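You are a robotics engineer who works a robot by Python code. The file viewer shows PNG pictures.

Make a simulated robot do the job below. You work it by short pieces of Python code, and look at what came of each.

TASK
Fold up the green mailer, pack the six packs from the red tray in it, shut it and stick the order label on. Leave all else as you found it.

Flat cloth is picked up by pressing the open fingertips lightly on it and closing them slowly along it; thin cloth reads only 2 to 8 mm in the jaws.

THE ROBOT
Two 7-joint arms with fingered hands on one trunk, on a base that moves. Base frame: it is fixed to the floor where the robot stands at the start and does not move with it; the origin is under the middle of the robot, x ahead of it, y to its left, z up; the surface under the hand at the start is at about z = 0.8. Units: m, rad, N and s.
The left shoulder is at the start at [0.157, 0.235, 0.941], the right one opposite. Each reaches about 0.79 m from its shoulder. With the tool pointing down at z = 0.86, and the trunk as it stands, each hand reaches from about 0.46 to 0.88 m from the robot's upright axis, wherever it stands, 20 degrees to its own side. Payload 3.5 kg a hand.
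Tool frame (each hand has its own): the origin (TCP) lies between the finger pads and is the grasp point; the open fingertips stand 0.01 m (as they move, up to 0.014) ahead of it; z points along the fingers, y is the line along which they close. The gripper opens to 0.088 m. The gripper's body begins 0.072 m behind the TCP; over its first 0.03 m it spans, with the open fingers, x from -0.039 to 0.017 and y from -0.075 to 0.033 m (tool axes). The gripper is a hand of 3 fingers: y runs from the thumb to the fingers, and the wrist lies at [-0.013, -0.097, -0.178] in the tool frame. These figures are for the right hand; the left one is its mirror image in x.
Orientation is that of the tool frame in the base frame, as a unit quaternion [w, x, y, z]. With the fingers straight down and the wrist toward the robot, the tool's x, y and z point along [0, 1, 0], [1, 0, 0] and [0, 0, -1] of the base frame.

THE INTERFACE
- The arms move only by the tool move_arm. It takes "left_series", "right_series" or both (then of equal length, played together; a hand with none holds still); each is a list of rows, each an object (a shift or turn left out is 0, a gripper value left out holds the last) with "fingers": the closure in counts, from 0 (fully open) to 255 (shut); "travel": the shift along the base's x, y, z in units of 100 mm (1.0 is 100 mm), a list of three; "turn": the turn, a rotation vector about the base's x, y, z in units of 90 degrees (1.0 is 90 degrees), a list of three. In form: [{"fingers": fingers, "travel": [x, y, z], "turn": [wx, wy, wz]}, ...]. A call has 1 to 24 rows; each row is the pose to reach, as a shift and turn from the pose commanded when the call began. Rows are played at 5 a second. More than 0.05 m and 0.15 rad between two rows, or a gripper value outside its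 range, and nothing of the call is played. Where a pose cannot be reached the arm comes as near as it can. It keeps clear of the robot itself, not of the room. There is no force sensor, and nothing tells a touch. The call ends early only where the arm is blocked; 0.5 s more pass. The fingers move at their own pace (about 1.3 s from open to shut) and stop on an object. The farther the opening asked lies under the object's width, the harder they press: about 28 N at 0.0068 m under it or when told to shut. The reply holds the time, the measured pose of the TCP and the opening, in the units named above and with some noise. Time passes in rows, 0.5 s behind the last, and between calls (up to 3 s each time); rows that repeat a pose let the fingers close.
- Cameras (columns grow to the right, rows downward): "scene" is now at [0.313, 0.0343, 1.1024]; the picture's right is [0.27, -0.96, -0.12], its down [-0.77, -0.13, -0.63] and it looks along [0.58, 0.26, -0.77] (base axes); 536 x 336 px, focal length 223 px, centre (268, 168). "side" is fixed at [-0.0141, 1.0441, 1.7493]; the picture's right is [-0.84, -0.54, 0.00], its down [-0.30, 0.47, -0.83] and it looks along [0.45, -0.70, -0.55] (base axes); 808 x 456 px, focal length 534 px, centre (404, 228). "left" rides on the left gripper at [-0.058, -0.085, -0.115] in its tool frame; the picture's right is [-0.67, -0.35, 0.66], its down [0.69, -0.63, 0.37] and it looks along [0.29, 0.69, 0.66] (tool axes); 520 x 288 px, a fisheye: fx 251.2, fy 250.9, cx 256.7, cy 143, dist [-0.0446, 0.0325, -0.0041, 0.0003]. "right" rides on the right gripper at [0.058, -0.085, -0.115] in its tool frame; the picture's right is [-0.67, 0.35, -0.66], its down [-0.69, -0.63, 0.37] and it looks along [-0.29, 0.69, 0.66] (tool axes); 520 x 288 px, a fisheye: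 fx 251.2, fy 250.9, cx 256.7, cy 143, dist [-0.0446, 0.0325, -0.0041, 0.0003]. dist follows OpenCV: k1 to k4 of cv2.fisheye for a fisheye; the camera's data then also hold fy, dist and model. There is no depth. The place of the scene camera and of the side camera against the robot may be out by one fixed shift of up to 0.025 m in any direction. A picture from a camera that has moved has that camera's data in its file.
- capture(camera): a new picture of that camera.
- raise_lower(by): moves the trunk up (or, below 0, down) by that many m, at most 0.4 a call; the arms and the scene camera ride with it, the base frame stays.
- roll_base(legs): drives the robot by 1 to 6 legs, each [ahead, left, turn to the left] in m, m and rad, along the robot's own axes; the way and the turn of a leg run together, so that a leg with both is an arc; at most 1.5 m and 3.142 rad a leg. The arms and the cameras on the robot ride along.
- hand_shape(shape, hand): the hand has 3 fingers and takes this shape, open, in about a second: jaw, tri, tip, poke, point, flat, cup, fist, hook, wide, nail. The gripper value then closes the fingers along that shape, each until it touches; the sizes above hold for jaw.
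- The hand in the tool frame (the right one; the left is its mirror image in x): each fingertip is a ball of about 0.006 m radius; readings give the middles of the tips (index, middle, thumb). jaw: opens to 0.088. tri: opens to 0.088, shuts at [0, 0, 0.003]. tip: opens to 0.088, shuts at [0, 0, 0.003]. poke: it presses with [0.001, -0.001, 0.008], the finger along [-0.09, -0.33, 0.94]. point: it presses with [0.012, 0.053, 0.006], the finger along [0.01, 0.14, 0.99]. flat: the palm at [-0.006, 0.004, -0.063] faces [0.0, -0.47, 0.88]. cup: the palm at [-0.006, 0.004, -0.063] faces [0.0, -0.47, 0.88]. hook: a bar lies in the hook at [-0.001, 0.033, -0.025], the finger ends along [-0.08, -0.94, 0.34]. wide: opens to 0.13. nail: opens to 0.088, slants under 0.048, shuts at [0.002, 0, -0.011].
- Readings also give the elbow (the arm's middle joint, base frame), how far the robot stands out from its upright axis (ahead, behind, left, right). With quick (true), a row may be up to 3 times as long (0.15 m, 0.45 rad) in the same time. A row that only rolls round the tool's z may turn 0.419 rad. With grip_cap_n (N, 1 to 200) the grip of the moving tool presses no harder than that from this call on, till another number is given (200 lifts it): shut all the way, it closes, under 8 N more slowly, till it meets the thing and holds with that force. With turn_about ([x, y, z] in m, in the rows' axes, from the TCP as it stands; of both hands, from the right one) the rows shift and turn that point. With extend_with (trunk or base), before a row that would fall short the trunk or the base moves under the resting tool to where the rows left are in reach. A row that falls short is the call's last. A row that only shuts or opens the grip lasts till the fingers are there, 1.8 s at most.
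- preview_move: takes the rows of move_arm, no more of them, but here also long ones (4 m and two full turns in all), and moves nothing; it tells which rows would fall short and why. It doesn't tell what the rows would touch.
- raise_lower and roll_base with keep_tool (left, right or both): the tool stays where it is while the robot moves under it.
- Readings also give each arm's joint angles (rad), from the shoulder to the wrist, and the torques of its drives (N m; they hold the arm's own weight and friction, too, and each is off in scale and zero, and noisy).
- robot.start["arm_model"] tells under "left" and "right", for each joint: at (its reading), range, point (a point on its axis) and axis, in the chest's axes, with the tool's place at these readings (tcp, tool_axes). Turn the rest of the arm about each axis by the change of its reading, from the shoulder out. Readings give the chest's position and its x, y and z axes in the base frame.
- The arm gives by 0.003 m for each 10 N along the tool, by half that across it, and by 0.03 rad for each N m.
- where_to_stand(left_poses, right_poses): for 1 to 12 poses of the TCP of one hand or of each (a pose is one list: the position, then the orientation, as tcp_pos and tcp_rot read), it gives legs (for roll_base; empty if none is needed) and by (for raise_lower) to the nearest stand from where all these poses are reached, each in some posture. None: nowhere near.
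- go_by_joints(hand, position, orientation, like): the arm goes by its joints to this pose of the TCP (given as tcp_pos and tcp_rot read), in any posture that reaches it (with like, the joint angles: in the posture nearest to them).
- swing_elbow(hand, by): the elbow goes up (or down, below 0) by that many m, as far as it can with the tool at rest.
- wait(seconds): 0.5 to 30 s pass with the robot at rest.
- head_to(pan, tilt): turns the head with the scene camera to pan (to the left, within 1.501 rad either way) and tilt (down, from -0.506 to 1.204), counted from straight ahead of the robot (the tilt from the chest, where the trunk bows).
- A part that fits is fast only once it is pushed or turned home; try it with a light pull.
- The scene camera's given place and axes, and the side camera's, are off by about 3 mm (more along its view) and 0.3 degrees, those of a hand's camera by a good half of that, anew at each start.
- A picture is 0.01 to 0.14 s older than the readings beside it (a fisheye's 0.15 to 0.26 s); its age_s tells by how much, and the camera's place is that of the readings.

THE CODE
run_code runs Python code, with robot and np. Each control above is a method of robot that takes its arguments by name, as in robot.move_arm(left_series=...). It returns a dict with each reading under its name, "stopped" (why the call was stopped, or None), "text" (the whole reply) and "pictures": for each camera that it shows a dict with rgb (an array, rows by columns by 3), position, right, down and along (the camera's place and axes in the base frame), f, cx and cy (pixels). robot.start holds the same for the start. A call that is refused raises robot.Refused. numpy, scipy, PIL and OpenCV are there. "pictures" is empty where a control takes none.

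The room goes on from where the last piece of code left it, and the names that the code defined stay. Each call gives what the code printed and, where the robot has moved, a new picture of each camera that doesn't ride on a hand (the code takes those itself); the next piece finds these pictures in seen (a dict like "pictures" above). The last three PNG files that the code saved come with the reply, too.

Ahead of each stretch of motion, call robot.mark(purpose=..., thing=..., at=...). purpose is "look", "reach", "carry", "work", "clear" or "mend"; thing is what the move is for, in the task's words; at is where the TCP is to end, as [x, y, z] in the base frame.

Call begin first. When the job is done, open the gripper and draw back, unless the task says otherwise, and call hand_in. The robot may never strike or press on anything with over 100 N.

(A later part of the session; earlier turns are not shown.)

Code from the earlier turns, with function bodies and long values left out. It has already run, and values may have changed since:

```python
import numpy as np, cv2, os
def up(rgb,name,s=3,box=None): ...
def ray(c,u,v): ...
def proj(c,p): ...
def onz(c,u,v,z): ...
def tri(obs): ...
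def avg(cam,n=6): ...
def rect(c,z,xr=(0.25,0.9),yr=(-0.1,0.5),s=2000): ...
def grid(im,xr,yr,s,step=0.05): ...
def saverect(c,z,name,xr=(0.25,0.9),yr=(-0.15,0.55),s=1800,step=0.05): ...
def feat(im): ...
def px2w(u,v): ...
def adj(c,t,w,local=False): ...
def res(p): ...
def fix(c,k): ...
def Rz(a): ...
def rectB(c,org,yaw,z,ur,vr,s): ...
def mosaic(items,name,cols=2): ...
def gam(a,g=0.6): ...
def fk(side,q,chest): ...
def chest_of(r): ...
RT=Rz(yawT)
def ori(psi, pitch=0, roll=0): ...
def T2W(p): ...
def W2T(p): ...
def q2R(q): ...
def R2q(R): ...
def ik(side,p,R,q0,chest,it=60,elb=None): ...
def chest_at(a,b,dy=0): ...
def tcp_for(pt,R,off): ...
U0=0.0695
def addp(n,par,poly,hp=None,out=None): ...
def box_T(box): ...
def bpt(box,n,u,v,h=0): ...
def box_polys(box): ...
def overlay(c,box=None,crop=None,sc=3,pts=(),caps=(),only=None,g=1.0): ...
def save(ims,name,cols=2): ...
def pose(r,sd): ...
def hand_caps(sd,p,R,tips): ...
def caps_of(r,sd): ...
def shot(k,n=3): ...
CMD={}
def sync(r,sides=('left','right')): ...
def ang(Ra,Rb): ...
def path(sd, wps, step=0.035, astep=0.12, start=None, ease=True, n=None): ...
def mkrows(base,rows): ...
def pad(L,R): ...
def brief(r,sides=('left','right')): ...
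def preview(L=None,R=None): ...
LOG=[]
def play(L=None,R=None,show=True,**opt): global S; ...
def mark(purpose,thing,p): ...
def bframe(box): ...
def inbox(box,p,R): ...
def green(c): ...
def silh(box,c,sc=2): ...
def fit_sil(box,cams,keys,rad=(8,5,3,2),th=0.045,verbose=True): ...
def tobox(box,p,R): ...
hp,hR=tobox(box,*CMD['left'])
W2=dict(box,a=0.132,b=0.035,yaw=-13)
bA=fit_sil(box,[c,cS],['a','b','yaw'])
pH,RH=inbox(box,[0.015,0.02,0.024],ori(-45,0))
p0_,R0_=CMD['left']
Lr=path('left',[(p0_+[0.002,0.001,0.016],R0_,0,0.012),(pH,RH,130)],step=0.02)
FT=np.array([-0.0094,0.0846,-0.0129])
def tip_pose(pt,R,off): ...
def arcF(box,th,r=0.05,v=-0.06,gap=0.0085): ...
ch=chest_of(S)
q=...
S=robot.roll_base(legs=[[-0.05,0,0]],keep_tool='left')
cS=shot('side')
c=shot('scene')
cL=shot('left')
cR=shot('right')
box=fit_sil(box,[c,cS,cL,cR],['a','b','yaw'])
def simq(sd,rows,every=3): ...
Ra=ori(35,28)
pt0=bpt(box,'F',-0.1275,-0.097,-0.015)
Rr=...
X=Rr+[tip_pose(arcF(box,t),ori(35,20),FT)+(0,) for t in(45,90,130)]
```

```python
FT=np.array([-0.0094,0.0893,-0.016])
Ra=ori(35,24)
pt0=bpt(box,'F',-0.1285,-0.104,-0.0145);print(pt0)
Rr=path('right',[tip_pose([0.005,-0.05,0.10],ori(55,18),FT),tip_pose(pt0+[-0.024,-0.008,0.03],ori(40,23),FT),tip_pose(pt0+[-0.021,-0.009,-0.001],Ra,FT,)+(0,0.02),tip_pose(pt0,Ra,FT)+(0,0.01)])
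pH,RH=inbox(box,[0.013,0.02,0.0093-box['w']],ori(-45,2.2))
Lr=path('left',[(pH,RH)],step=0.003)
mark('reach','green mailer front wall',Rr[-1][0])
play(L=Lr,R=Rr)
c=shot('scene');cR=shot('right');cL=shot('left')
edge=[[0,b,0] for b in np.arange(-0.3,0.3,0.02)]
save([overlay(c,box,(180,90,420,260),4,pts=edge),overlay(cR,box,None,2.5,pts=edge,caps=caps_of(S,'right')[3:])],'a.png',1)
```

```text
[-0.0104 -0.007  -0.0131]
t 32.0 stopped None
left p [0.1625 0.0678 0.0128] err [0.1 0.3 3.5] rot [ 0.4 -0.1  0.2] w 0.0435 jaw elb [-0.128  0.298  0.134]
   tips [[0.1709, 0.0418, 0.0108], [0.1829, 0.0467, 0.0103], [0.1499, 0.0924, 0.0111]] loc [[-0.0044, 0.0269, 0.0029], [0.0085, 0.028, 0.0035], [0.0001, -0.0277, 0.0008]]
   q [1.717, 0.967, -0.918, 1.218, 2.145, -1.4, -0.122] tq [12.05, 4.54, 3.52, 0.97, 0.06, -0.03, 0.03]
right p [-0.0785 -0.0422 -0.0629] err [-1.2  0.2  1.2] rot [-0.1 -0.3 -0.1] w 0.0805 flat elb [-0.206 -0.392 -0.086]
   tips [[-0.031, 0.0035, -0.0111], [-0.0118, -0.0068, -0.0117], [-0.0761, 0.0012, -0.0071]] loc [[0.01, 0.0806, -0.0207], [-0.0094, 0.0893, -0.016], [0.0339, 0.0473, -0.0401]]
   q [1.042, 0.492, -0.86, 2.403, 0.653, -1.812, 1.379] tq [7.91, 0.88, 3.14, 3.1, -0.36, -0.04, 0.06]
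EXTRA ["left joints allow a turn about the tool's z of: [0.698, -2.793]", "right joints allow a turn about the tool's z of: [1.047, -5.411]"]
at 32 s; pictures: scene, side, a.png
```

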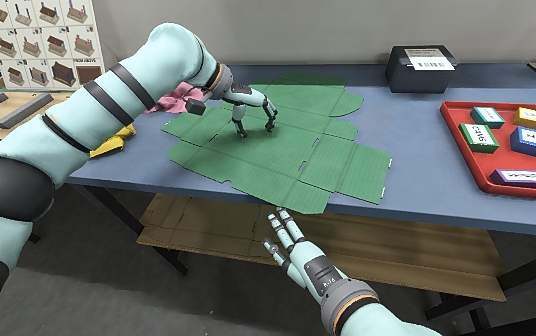

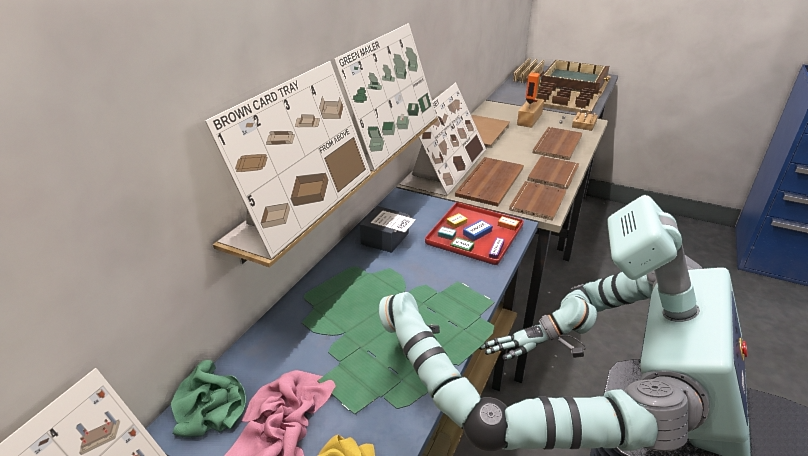

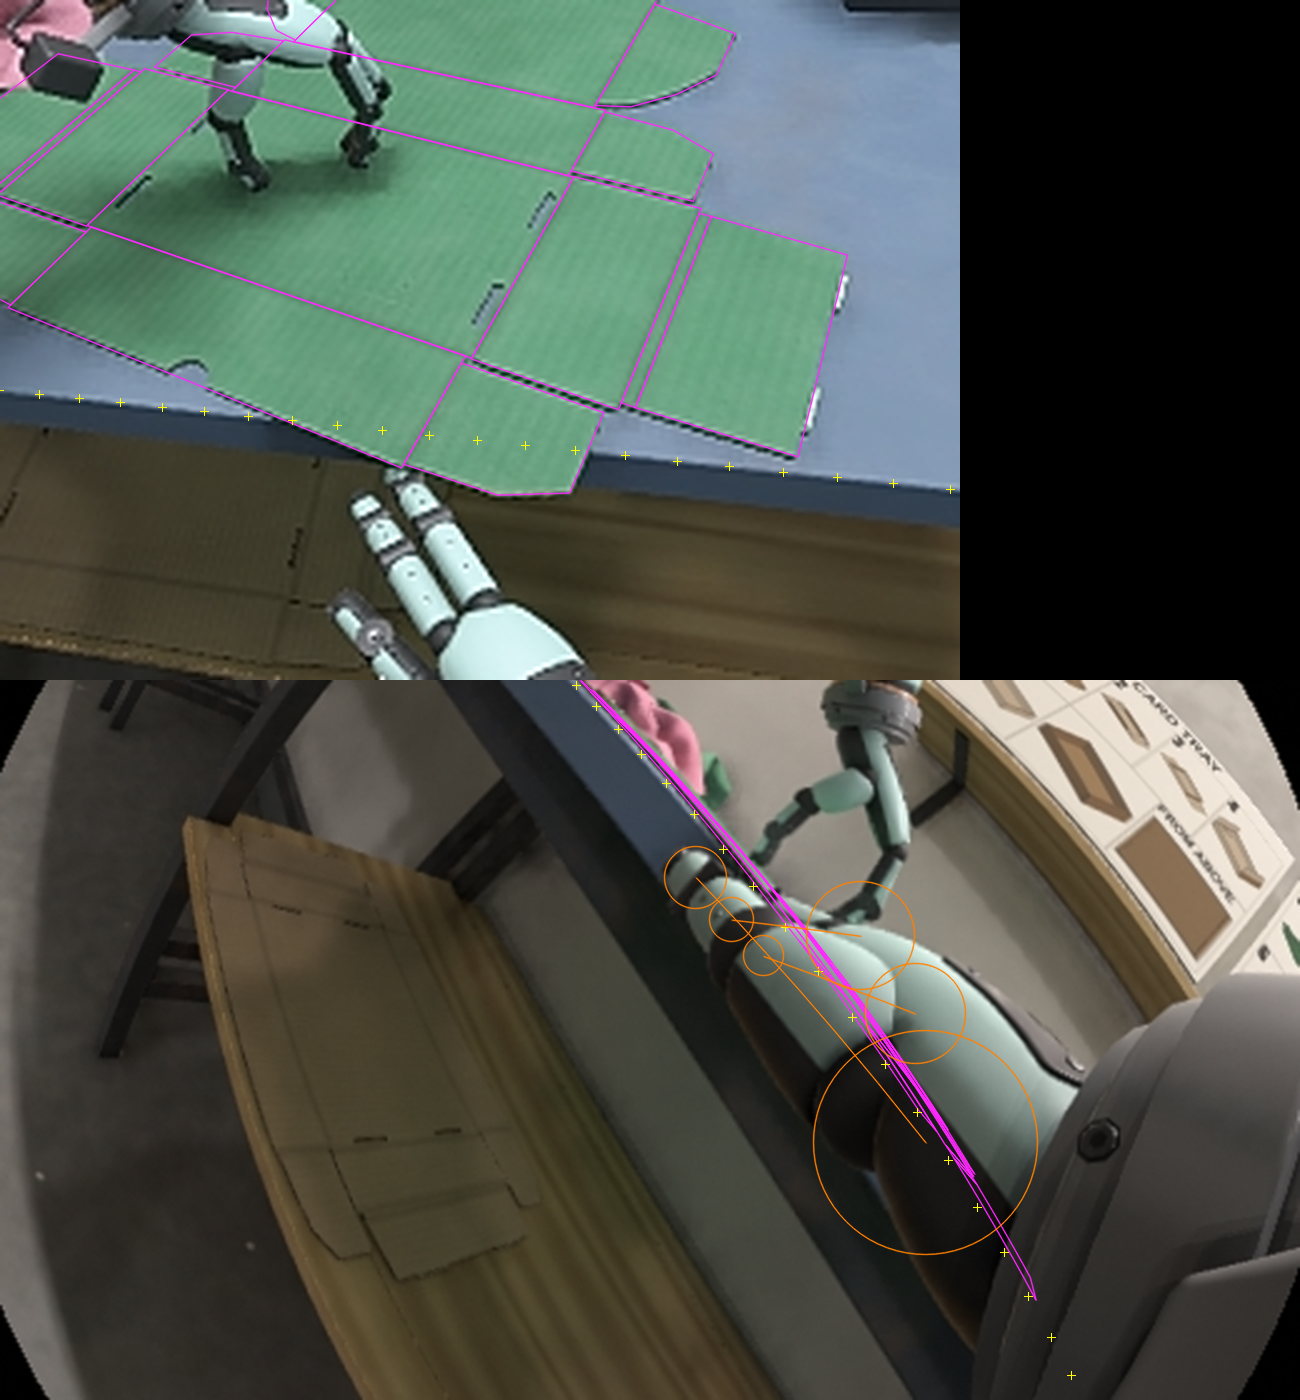

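```python
G=0.0085
wps=[tip_pose(arcF(box,8,0.059,-0.103),Ra,FT),tip_pose(arcF(box,18,0.055,-0.095),ori(35,23),FT),tip_pose(arcF(box,30,0.05,-0.082),ori(33,22),FT)]
for t in range(45,116,14): wps.append(tip_pose(arcF(box,t,0.05,-0.07),ori(30,22-(t-30)*0.1),FT))
Rr=path('right',wps,step=0.009)
mark('work','green mailer front wall',Rr[-1][0])
play(R=Rr)
def look(box,crop=(130,40,420,260),sides=('left','right'),name='a.png',only=None,side=(300,230,540,430)):
    global c,cS,cL,cR
    c=shot('scene');cS=shot('side');cL=shot('left',2);cR=shot('right',2)
    ims=[overlay(c,box,crop,900/(crop[2]-crop[0]),only=only),overlay(cS,box,side,800/(side[2]-side[0]),only=only)]
    for sd in sides: ims.append(overlay({'left':cL,'right':cR}[sd],box,None,1.65 if len(sides)>1 else 2,only=only))
    save(ims,name)
look(dict(box,F=115))
brief(S,['left'])
```

```text
t 35.6 stopped None
right p [-0.0114 -0.0298  0.0151] err [-3.7  0.6  1.2] rot [ 0.1 -0.2  0. ] w 0.0805 flat elb [-0.146 -0.31  -0.037]
   tips [[0.0471, 0.0156, 0.0544], [0.0644, 0.0034, 0.0529], [0.0032, 0.0178, 0.0653]] loc [[0.01, 0.0806, -0.0207], [-0.0092, 0.0889, -0.0171], [0.0339, 0.0473, -0.0401]]
   q [1.325, 0.286, -0.555, 2.114, 1.176, -2.253, 1.463] tq [10.55, 1.13, 3.31, 2.02, -0.3, -0.01, 0.03]
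EXTRA ["right joints allow a turn about the tool's z of: [0.524, -2.618]"]
t 35.6 stopped None
left p [0.1592 0.0667 0.0139] err [-3.1 -0.7  4.6] rot [ 0.1 -0.2  0.1] w 0.0441 jaw elb [-0.128  0.298  0.134]
   tips [[0.1673, 0.0409, 0.0101], [0.1798, 0.0454, 0.0118], [0.1458, 0.0931, 0.0088]] loc [[-0.0047, 0.0265, 0.0048], [0.0085, 0.0283, 0.0032], [0.0001, -0.0298, 0.004]]
   q [1.717, 0.969, -0.916, 1.222, 2.147, -1.4, -0.122] tq [11.28, 5.16, 2.94, 0.55, -0.21, -0.27, 0.0]
EXTRA ["right joints allow a turn about the tool's z of: [0.524, -2.618]"]
at 36 s; pictures: scene, side, a.png
```

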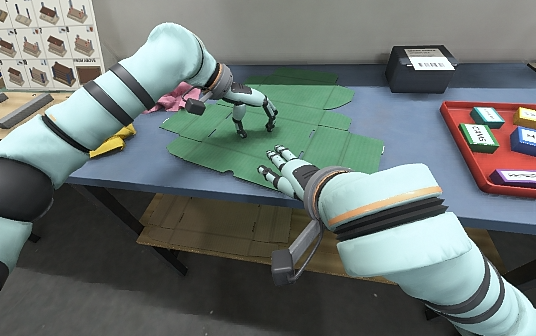

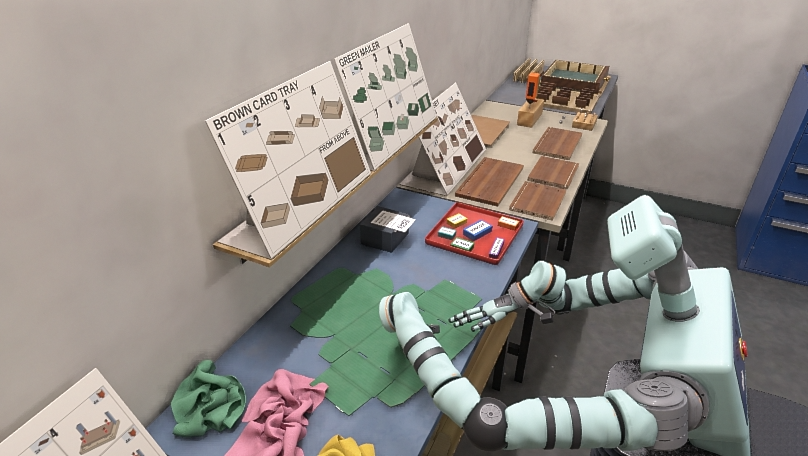

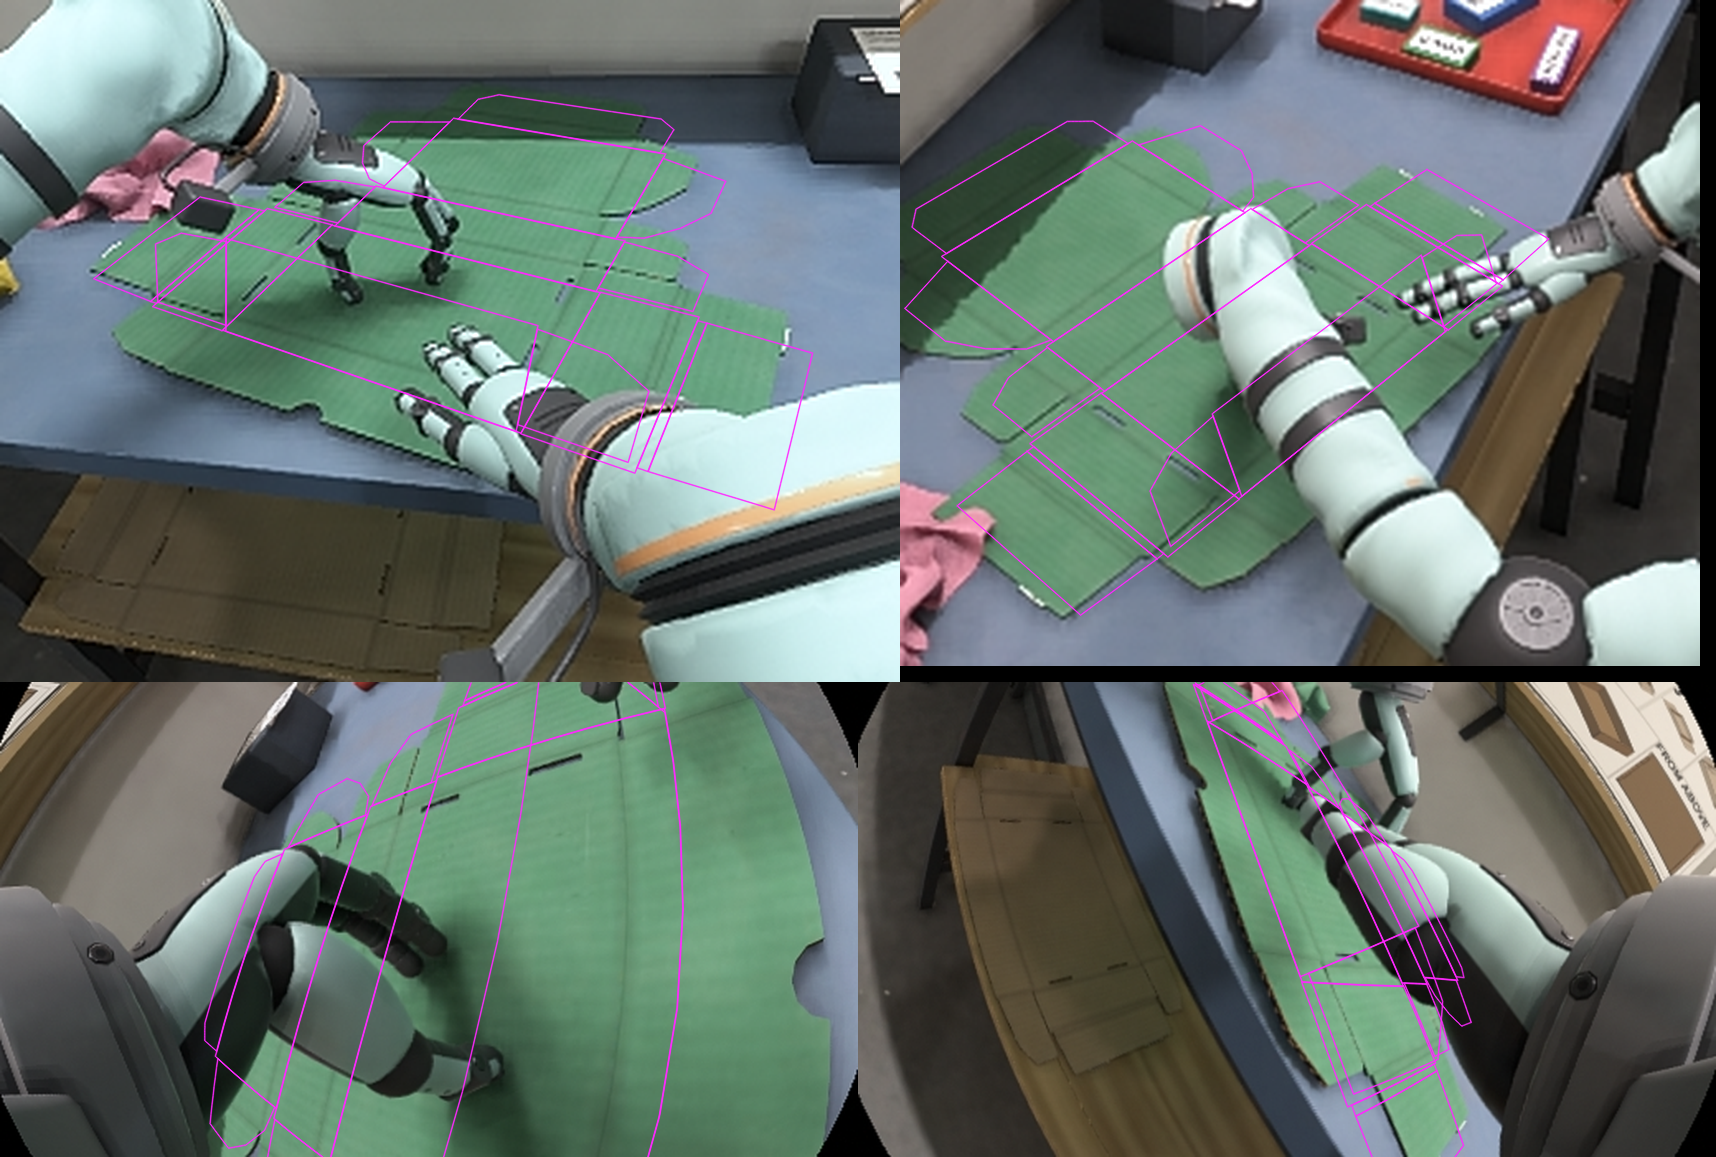

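```python
bprev=dict(box)
box=fit_sil(dict(box,a=0.165,b=0.062,yaw=-14,F=3),[c,cS,cL,cR],['a','b','yaw','F'],rad=(10,6,4,2))
save([overlay(c,box,(150,60,400,220),4),overlay(cR,None,(160,0,400,288),3)],'a.png')
print(S['text']);print(LOG[-2]['text'])
```

```text
{'a': 0.1662, 'b': 0.061, 'yaw': -14.7999, 'F': 5.5927} 512 med 0.34
time_s: 35.6
left_tcp_pos: [0.5085, 0.2546, 0.8139]
left_tcp_rot: [0.018, 0.957, 0.291, 0.007]
left_grip_width: 0.0441
left_shape: jaw
left_fingertips: [[-0.0047, 0.0265, 0.0048], [0.0085, 0.0283, 0.0032], [0.0001, -0.0298, 0.004]]
left_joint angles: [1.717, 0.969, -0.916, 1.222, 2.147, -1.4, -0.122]
left_joint torques: [11.28, 5.16, 2.94, 0.55, -0.21, -0.27, 0.0]
left_elbow: [0.1968, 0.4509, 0.9338]
right_tcp_pos: [0.3501, 0.1391, 0.8151]
right_tcp_rot: [0.054, 0.446, 0.887, 0.107]
right_grip_width: 0.0805
right_shape: flat
right_fingertips: [[0.01, 0.0806, -0.0207], [-0.0092, 0.0889, -0.0171], [0.0339, 0.0473, -0.0401]]
right_joint angles: [1.325, 0.286, -0.555, 2.114, 1.176, -2.253, 1.463]
right_joint torques: [10.55, 1.13, 3.31, 2.02, -0.3, -0.01, 0.03]
right_elbow: [0.2482, -0.155, 0.7626]
right joints allow a turn about the tool's z of: [0.524, -2.618]
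trunk travel left (down, up): [-0.05, 0.405]
robot x, y, heading: [-0.1801, 0.0304, 0.113]
stands out: [0.752, 0.258, 0.452, 0.309]
chest position: [-0.0805, 0.0404, 0.9456]
chest axes: [[0.9017, 0.1038, -0.4197], [-0.1145, 0.9934, -0.0003], [0.4169, 0.0483, 0.9077]]
head pan, tilt: [0.201, 0.401]
time_s: 32.0
left_tcp_pos: [0.5116, 0.256, 0.8128]
left_tcp_rot: [0.015, 0.956, 0.291, 0.007]
left_grip_width: 0.0435
left_shape: jaw
left_fingertips: [[-0.0044, 0.0269, 0.0029], [0.0085, 0.028, 0.0035], [0.0001, -0.0277, 0.0008]]
left_joint angles: [1.717, 0.967, -0.918, 1.218, 2.145, -1.4, -0.122]
left_joint torques: [12.05, 4.54, 3.52, 0.97, 0.06, -0.03, 0.03]
left_elbow: [0.1968, 0.4509, 0.9338]
right_tcp_pos: [0.2849, 0.1191, 0.7371]
right_tcp_rot: [0.088, 0.401, 0.892, 0.19]
right_grip_width: 0.0805
right_shape: flat
right_fingertips: [[0.01, 0.0806, -0.0207], [-0.0094, 0.0893, -0.016], [0.0339, 0.0473, -0.0401]]
right_joint angles: [1.042, 0.492, -0.86, 2.403, 0.653, -1.812, 1.379]
right_joint torques: [7.91, 0.88, 3.14, 3.1, -0.36, -0.04, 0.06]
right_elbow: [0.1983, -0.2433, 0.7144]
left joints allow a turn about the tool's z of: [0.698, -2.793]
right joints allow a turn about the tool's z of: [1.047, -5.411]
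trunk travel left (down, up): [-0.05, 0.405]
robot x, y, heading: [-0.1801, 0.0304, 0.113]
stands out: [0.753, 0.258, 0.452, 0.386]
chest position: [-0.0806, 0.0405, 0.9456]
chest axes: [[0.9017, 0.1037, -0.4197], [-0.1144, 0.9934, -0.0004], [0.4169, 0.0484, 0.9077]]
head pan, tilt: [0.201, 0.401]
at 36 s; pictures: a.png
```

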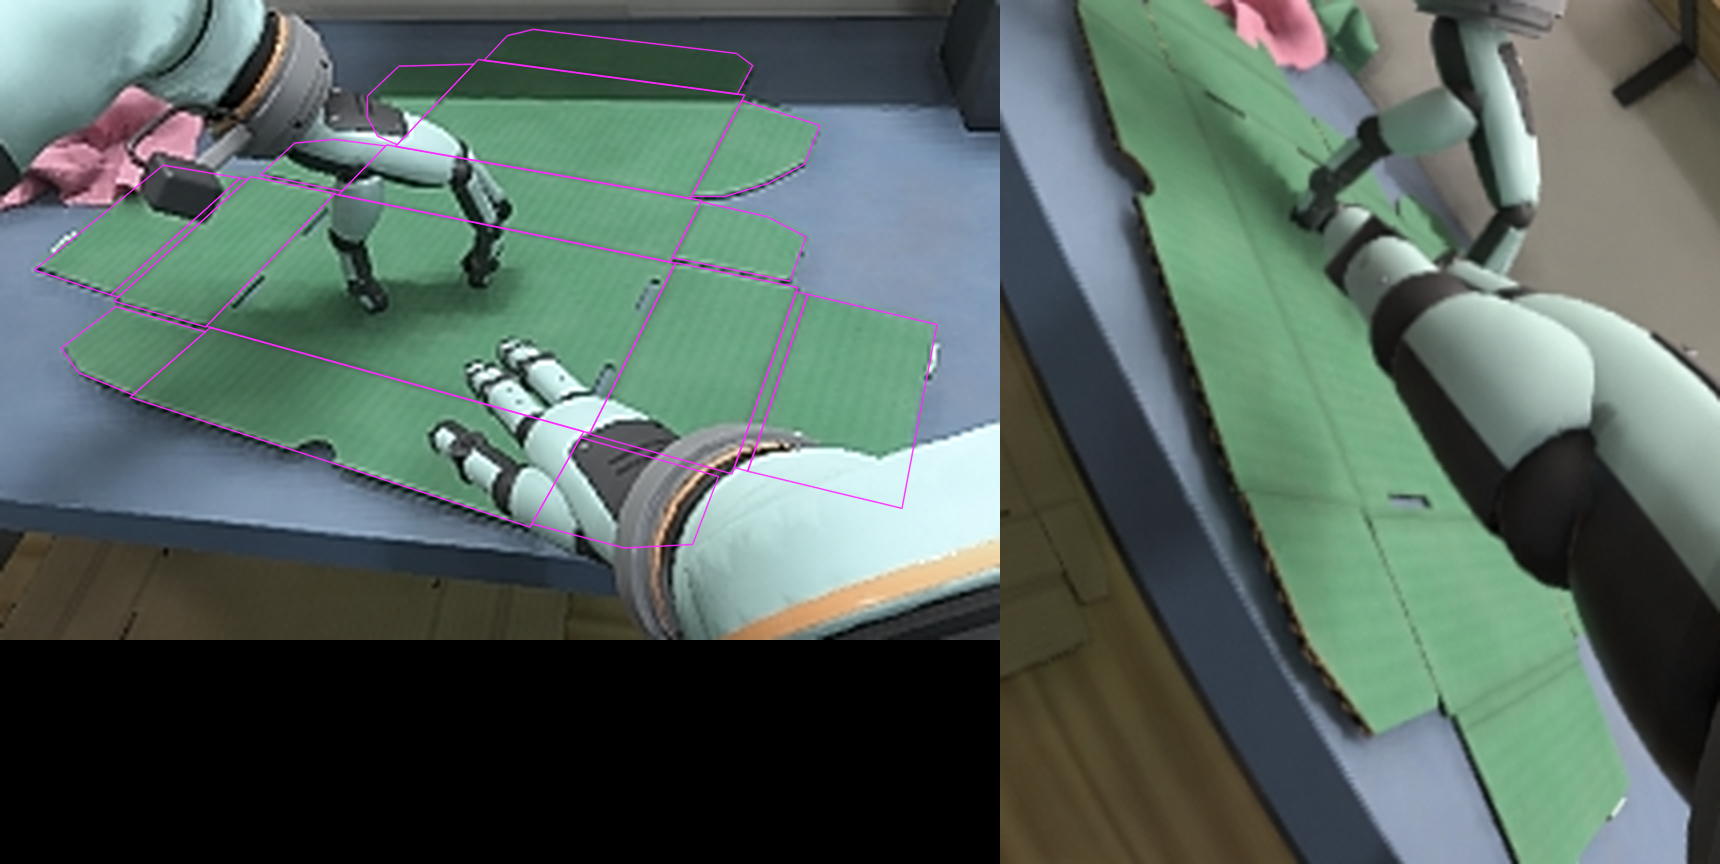

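```python
for r in [robot.start]+LOG:
    out=[]
    for sd in ['left','right']:
        p,R,pts,ax=fk(sd,r[sd+'_joint angles'],chest_of(r));out.append(np.round((np.array(r[sd+'_tcp_pos'])-p)@RT*1000,1))
    print(r['time_s'],out,r['chest position'],r['robot x, y, heading'])
def wrench(r0,r1,sd):
    p,R,pts,ax=fk(sd,r1[sd+'_joint angles'],chest_of(r1));J=np.vstack([np.cross(ax,p-pts).T,ax.T])
    dt=np.array(r1[sd+'_joint torques'])-np.array(r0[sd+'_joint torques'])
    F=np.linalg.lstsq(J[:3].T,-dt,rcond=None)[0];return np.round(F@RT,1)
free={'left_joint torques':[15.7,4.91,5.12,0.75,0.14,0.38,0.06]}
print(wrench(free,LOG[-2],'left'),wrench(free,LOG[-1],'left'))
free={'left_joint torques':LOG[1]['left_joint torques']};print(wrench(free,LOG[2],'left'))
save([overlay(cL,None,(130,60,350,288),4),overlay(c,None,(215,85,295,145),10)],'a.png')
```

```text
0.0 [array([ 3.3,  0.2, -2. ]), array([ 3.7,  1. , -2.8])] [0.101, 0.0002, 0.9467] [0.0009, -0.0011, 0.0]
14.4 [array([ 2.6,  1.6, -4.3]), array([ 3.6,  1. , -3. ])] [-0.0316, 0.0454, 0.9479] [-0.1338, 0.0347, 0.112]
16.6 [array([ 3.6,  1.3, -4.8]), array([ 3.8,  0.6, -5. ])] [-0.0314, 0.0452, 0.9482] [-0.1338, 0.0347, 0.112]
18.9 [array([ 3. ,  1.2, -3.5]), array([ 3.2,  1.7, -4.9])] [-0.0325, 0.0449, 0.9475] [-0.1338, 0.0347, 0.112]
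25.7 [array([ 3.5,  1.2, -4.3]), array([ 4.4, -0. , -4.1])] [-0.0307, 0.0452, 0.9462] [-0.1338, 0.0347, 0.112]
32.0 [array([ 4.4,  0.5, -3. ]), array([ 4.4,  0.1, -2.2])] [-0.0806, 0.0405, 0.9456] [-0.1801, 0.0304, 0.113]
35.6 [array([ 1.7, -0.1, -3.2]), array([ 2.9,  0.7, -4. ])] [-0.0805, 0.0404, 0.9456] [-0.1801, 0.0304, 0.113]
[ 2.8 -1.   4.9] [ 2.6 -2.3  6. ]
[-2.5  5.7  8.3]
at 36 s; pictures: a.png
```

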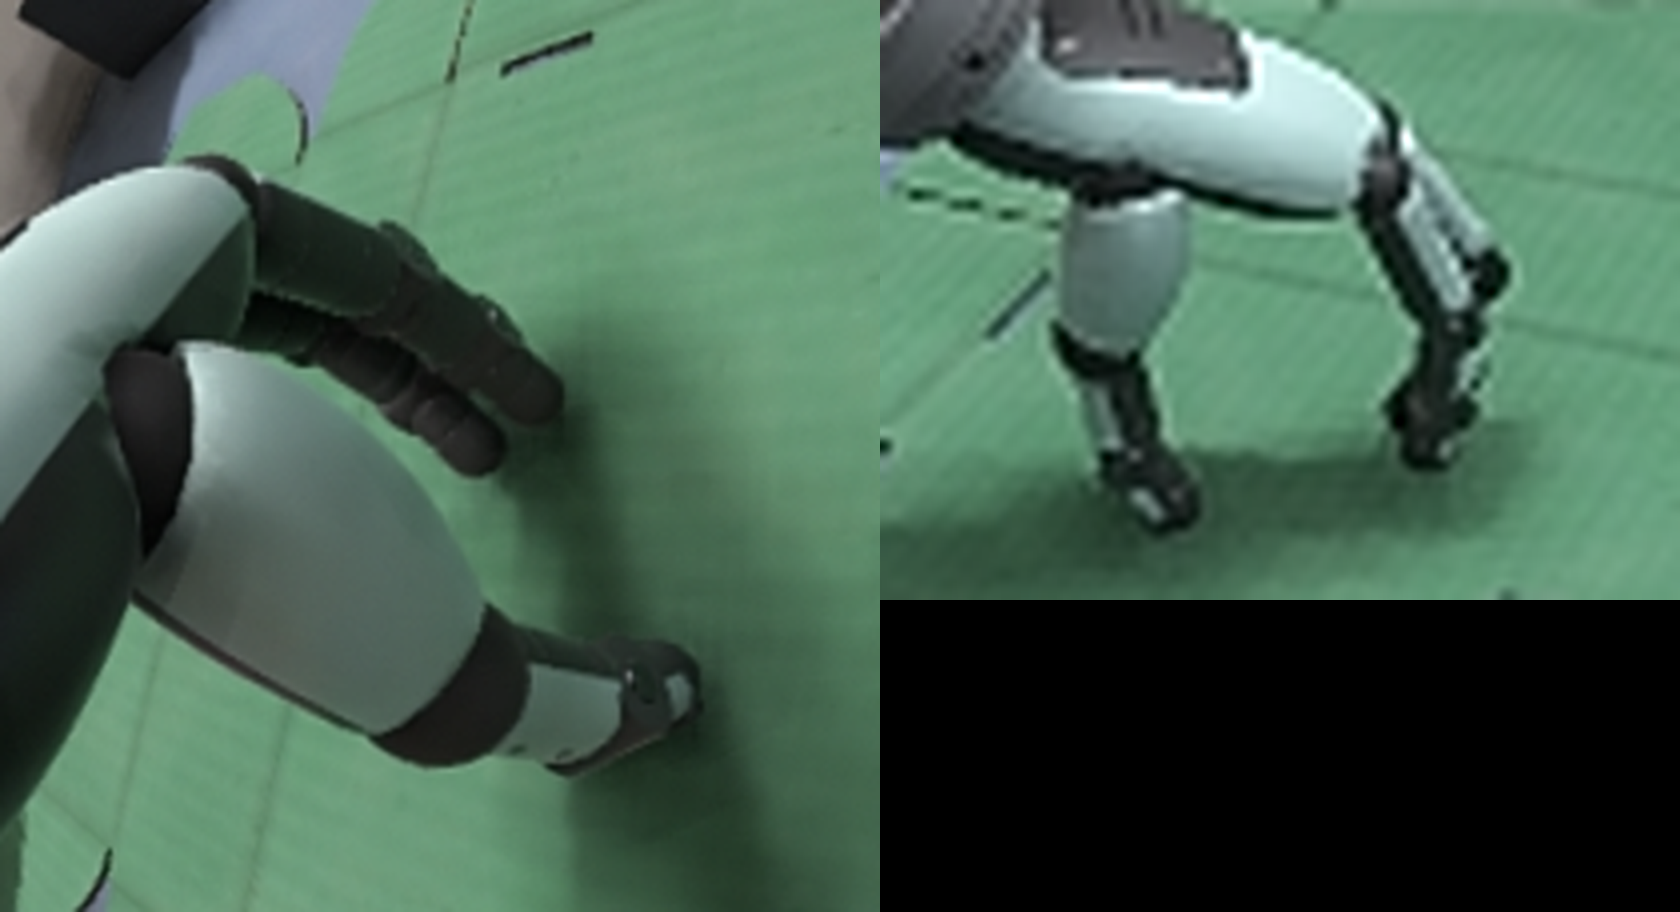

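```python
LI=np.array([-0.0049,0.0496,0.0021])
boxG=dict(box,a=0.04,b=0.035,yaw=0)
def flatpt(box,u,v,w): 
    p=bpt(box,'floor',u,v);p[2]=w;return p
RLp=ori(-10,-4);RRp=ori(20,-10)
lp=flatpt(box,0.084,0.187,0.0045);rp=flatpt(box,0.084,-0.188,0.0045);print(lp,rp)
p0_,R0_=CMD['left']
Lr=path('left',[(p0_+[0.004,0.004,0.025],R0_,130,0.015),tip_pose(lp+[-0.01,-0.01,0.035],RLp,LI)+(0,),tip_pose(lp+[0,0,0.010],RLp,LI)+(0,0.02),tip_pose(lp,RLp,LI)+(0,0.005)])
Rr=path('right',[tip_pose([0.11,-0.06,0.075],ori(26,6),FT),tip_pose(rp+[-0.005,0.005,0.035],RRp,FT),tip_pose(rp+[0,0,0.010],RRp,FT)+(0,0.02),tip_pose(rp,RRp,FT)+(0,0.005)])
ts=np.linspace(0,1,5)
mids=[dict(box,**{k:box[k]+t*(boxG[k]-box[k]) for k in('a','b','yaw')}) for t in ts]
Lp=path('left',[tip_pose(flatpt(m,0.0705,0.1805 if i else 0.184,0.0045),RLp,LI) for i,m in enumerate(mids)],step=0.012,start=Lr[-1])
Rp=path('right',[tip_pose(flatpt(m,0.0705,-0.187,0.0045),RRp,FT) for m in mids],start=Rr[-1],n=len(Lp))
(A,B),n=pad(Lr,Rr)
preview(L=A+Lp,R=B+Rp);simq('left',A+Lp,5);simq('right',B+Rp,5)
```

```text
[0.2952 0.2204 0.0045] [ 0.1994 -0.1422  0.0045]
PREVIEW 31 every row is in reach
left fingertips at the last pose, as now bent (base frame): [[0.419, 0.397, 0.807], [0.421, 0.411, 0.808], [0.363, 0.405, 0.811]]
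right fingertips at the last pose, as now bent (base frame): [[0.468, 0.046, 0.812], [0.483, 0.032, 0.807], [0.431, 0.054, 0.836]]
0 [0.163 0.068 0.016] 0.0 [ 1.67  0.91 -0.78  1.17  2.1  -1.5  -0.1 ] [[-0.122, 0.289, 0.117], [0.127, 0.166, 0.19]]
5 [0.196 0.138 0.042] 0.0 [ 1.68  0.94 -0.67  1.1   1.86 -1.58  0.27] [[-0.125, 0.297, 0.125], [0.13, 0.207, 0.221]]
10 [0.247 0.233 0.025] 0.0 [ 1.78  0.88 -0.74  0.71  1.63 -1.5   0.41] [[-0.114, 0.275, 0.144], [0.166, 0.26, 0.209]]
15 [0.233 0.234 0.01 ] 0.0 [ 1.69  0.95 -0.73  0.87  1.63 -1.5   0.49] [[-0.126, 0.298, 0.129], [0.152, 0.261, 0.194]]
20 [0.173 0.231 0.01 ] 0.0 [ 1.53  1.15 -0.71  1.32  1.69 -1.55  0.74] [[-0.167, 0.357, 0.12], [0.092, 0.258, 0.194]]
25 [0.113 0.231 0.01 ] 0.0 [ 1.41  1.34 -0.68  1.64  1.74 -1.53  0.9 ] [[-0.21, 0.397, 0.129], [0.033, 0.258, 0.194]]
30 [0.063 0.229 0.01 ] 0.0001 [ 1.31  1.49 -0.65  1.87  1.76 -1.47  1.  ] [[-0.248, 0.421, 0.147], [-0.018, 0.256, 0.194]]
0 [-0.003 -0.041  0.023] 0.0 [ 1.46  0.49 -0.67  2.09  1.29 -2.1   1.56] [[-0.12, -0.354, 0.015], [-0.112, -0.117, 0.176]]
5 [ 0.106 -0.16   0.039] 0.0 [ 1.81  0.84 -0.91  1.52  1.8  -1.85  1.26] [[-0.108, -0.417, 0.142], [0.05, -0.194, 0.231]]
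10 [ 0.111 -0.164  0.004] 0.0 [ 1.74  0.84 -0.92  1.53  1.72 -1.77  1.21] [[-0.11, -0.422, 0.124], [0.055, -0.198, 0.196]]
15 [ 0.104 -0.161  0.004] 0.0001 [ 1.75  0.85 -0.94  1.56  1.73 -1.77  1.24] [[-0.111, -0.424, 0.126], [0.048, -0.195, 0.196]]
20 [ 0.076 -0.166  0.004] 0.0001 [ 1.74  0.92 -0.96  1.71  1.75 -1.77  1.34] [[-0.119, -0.443, 0.131], [0.019, -0.2, 0.196]]
25 [ 0.047 -0.171  0.004] 0.0001 [ 1.74  0.99 -0.98  1.85  1.78 -1.77  1.42] [[-0.128, -0.46, 0.138], [-0.01, -0.205, 0.196]]
30 [ 0.022 -0.174  0.004] 0.0 [ 1.75  1.04 -1.01  1.96  1.8  -1.77  1.49] [[-0.135, -0.473, 0.145], [-0.034, -0.208, 0.196]]
at 36 s; pictures: scene, side
```

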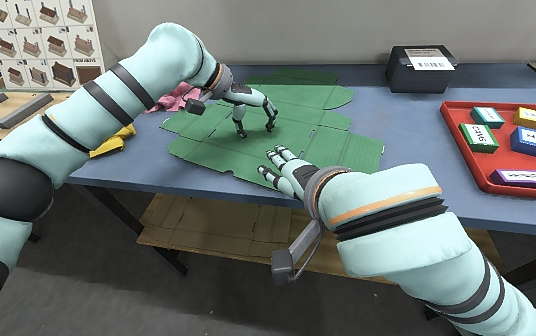

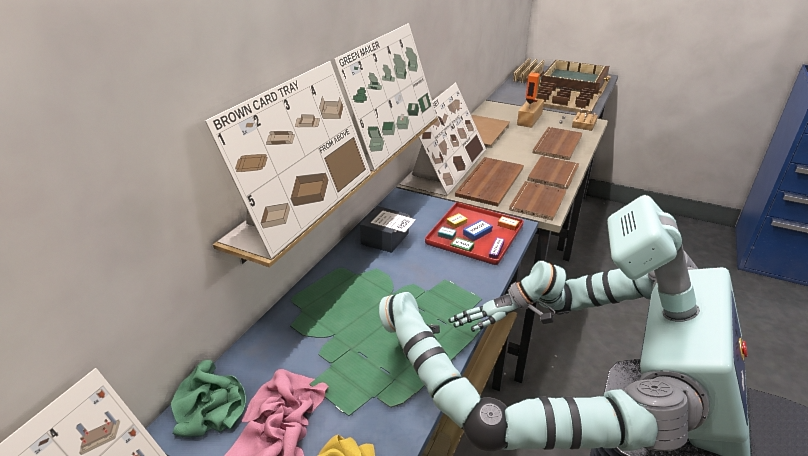

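```python
mark('mend','green mailer',Lr[-1][0])
play(L=Lr,R=Rr)
look(box,crop=(130,40,420,220))
```

```text
t 38.6 stopped None
left p [0.2469 0.2337 0.0142] err [-0.6 -0.1  4.1] rot [-0.1 -0.1  0.2] w 0.0823 jaw elb [-0.126  0.292  0.163]
   tips [[0.2931, 0.2202, 0.0077], [0.2971, 0.2342, 0.0067], [0.1976, 0.2417, 0.0163]] loc [[-0.0054, 0.0481, 0.0033], [0.009, 0.0498, 0.0041], [-0.0005, -0.05, 0.0013]]
   q [1.838, 0.981, -1.066, 0.794, 1.817, -1.347, 0.433] tq [14.61, 5.21, 3.36, 0.68, -0.07, 0.24, 0.07]
right p [ 0.1089 -0.1633  0.0064] err [-2.1  1.1  2.2] rot [-0.3 -0.2 -0.1] w 0.0805 flat elb [-0.119 -0.349  0.024]
   tips [[0.1834, -0.1256, 0.0129], [0.1971, -0.1411, 0.008], [0.1475, -0.113, 0.0376]] loc [[0.01, 0.0806, -0.0207], [-0.0092, 0.0889, -0.0171], [0.0339, 0.0473, -0.0401]]
   q [1.475, 0.461, -0.309, 1.55, 1.564, -2.402, 1.297] tq [13.75, 2.99, 3.07, 2.52, -0.09, 0.06, -0.01]
EXTRA ["left joints allow a turn about the tool's z of: [0.349, -1.047]", "right joints allow a turn about the tool's z of: [1.745, -1.571]"]
at 39 s; pictures: scene, side, a.png
```

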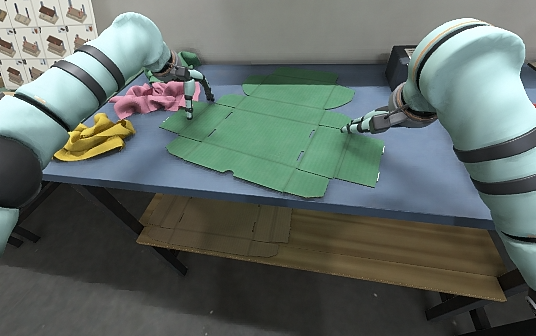

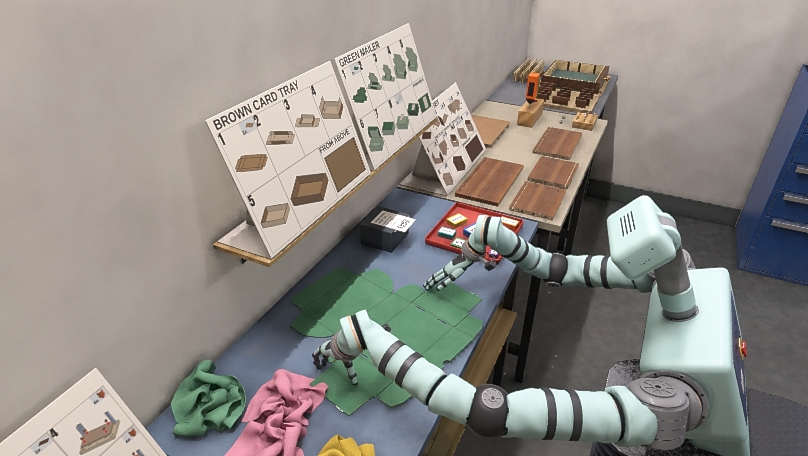

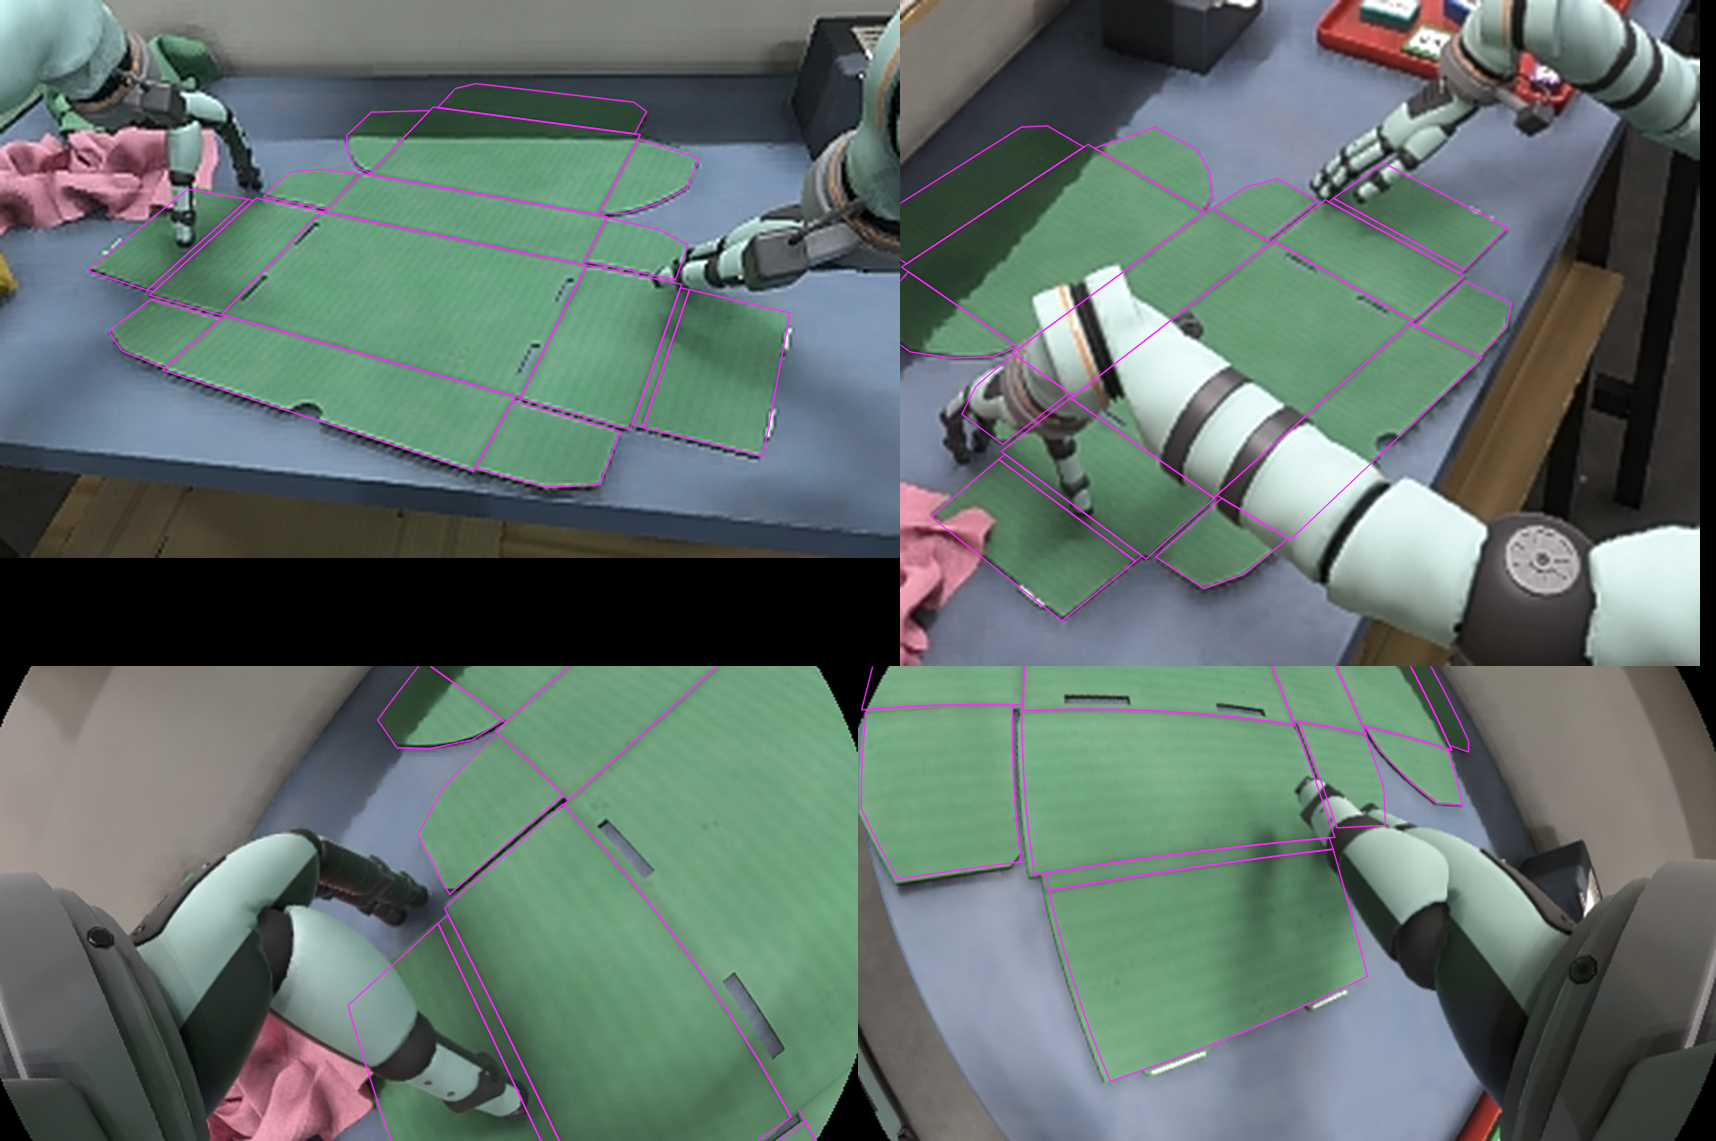

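```python
def mid(t): return dict(box,**{k:box[k]+t*(boxG[k]-box[k]) for k in('a','b','yaw')})
ms=[mid(t) for t in (0,0.2,0.4)]
Lp=path('left',[tip_pose(flatpt(m,0.0705,0.1805 if i else 0.184,0.005),RLp,LI) for i,m in enumerate(ms)],step=0.010)
Rp=path('right',[tip_pose(flatpt(m,0.0705,-0.187,0.003),RRp,FT) for m in ms],n=len(Lp))
mark('carry','green mailer',tip_pose(flatpt(boxG,0.0705,0.18,0.005),RLp,LI)[0])
play(L=Lp,R=Rp)
look(ms[-1],crop=(130,40,420,240))
bb=fit_sil(ms[-1],[c,cS,cL,cR],['a','b','yaw','F']);print(ms[-1])
```

```text
t 41.1 stopped None
left p [0.1648 0.2318 0.0126] err [-0.7  0.3  2. ] rot [-0.1 -0.5  0.2] w 0.0805 jaw elb [-0.186  0.373  0.174]
   tips [[0.2129, 0.2185, 0.0078], [0.2151, 0.2323, 0.0055], [0.1155, 0.2398, 0.0143]] loc [[-0.005, 0.0498, 0.0018], [0.009, 0.0498, 0.0041], [-0.0005, -0.05, 0.0013]]
   q [1.742, 1.319, -1.124, 1.421, 1.801, -1.304, 0.752] tq [11.45, 4.32, 4.25, -0.44, 0.16, -0.21, 0.01]
right p [ 0.0678 -0.1655  0.0053] err [-0.2  1.7  2.6] rot [-0.2 -0.3 -0.1] w 0.0805 flat elb [-0.124 -0.381  0.022]
   tips [[0.1424, -0.1278, 0.0119], [0.1555, -0.1422, 0.0059], [0.1065, -0.1153, 0.0366]] loc [[0.01, 0.0806, -0.0207], [-0.008, 0.0889, -0.016], [0.0339, 0.0473, -0.0401]]
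   q [1.429, 0.569, -0.4, 1.754, 1.724, -2.442, 1.497] tq [12.4, 3.05, 3.21, 1.6, 0.05, -0.02, -0.01]
EXTRA ["left joints allow a turn about the tool's z of: [1.222, -2.094]", "right joints allow a turn about the tool's z of: [1.745, -1.745]"]
{'a': 0.1137, 'b': 0.0508, 'yaw': -9.0156, 'F': 3.2404} 485 med 0.34
{'a': 0.11574591645406151, 'b': 0.05062196461012568, 'yaw': -8.879968620704787, 'w': 0.0013707500860506315, 'F': 5.592663593836949}
at 45 s; pictures: scene, side, a.png
```

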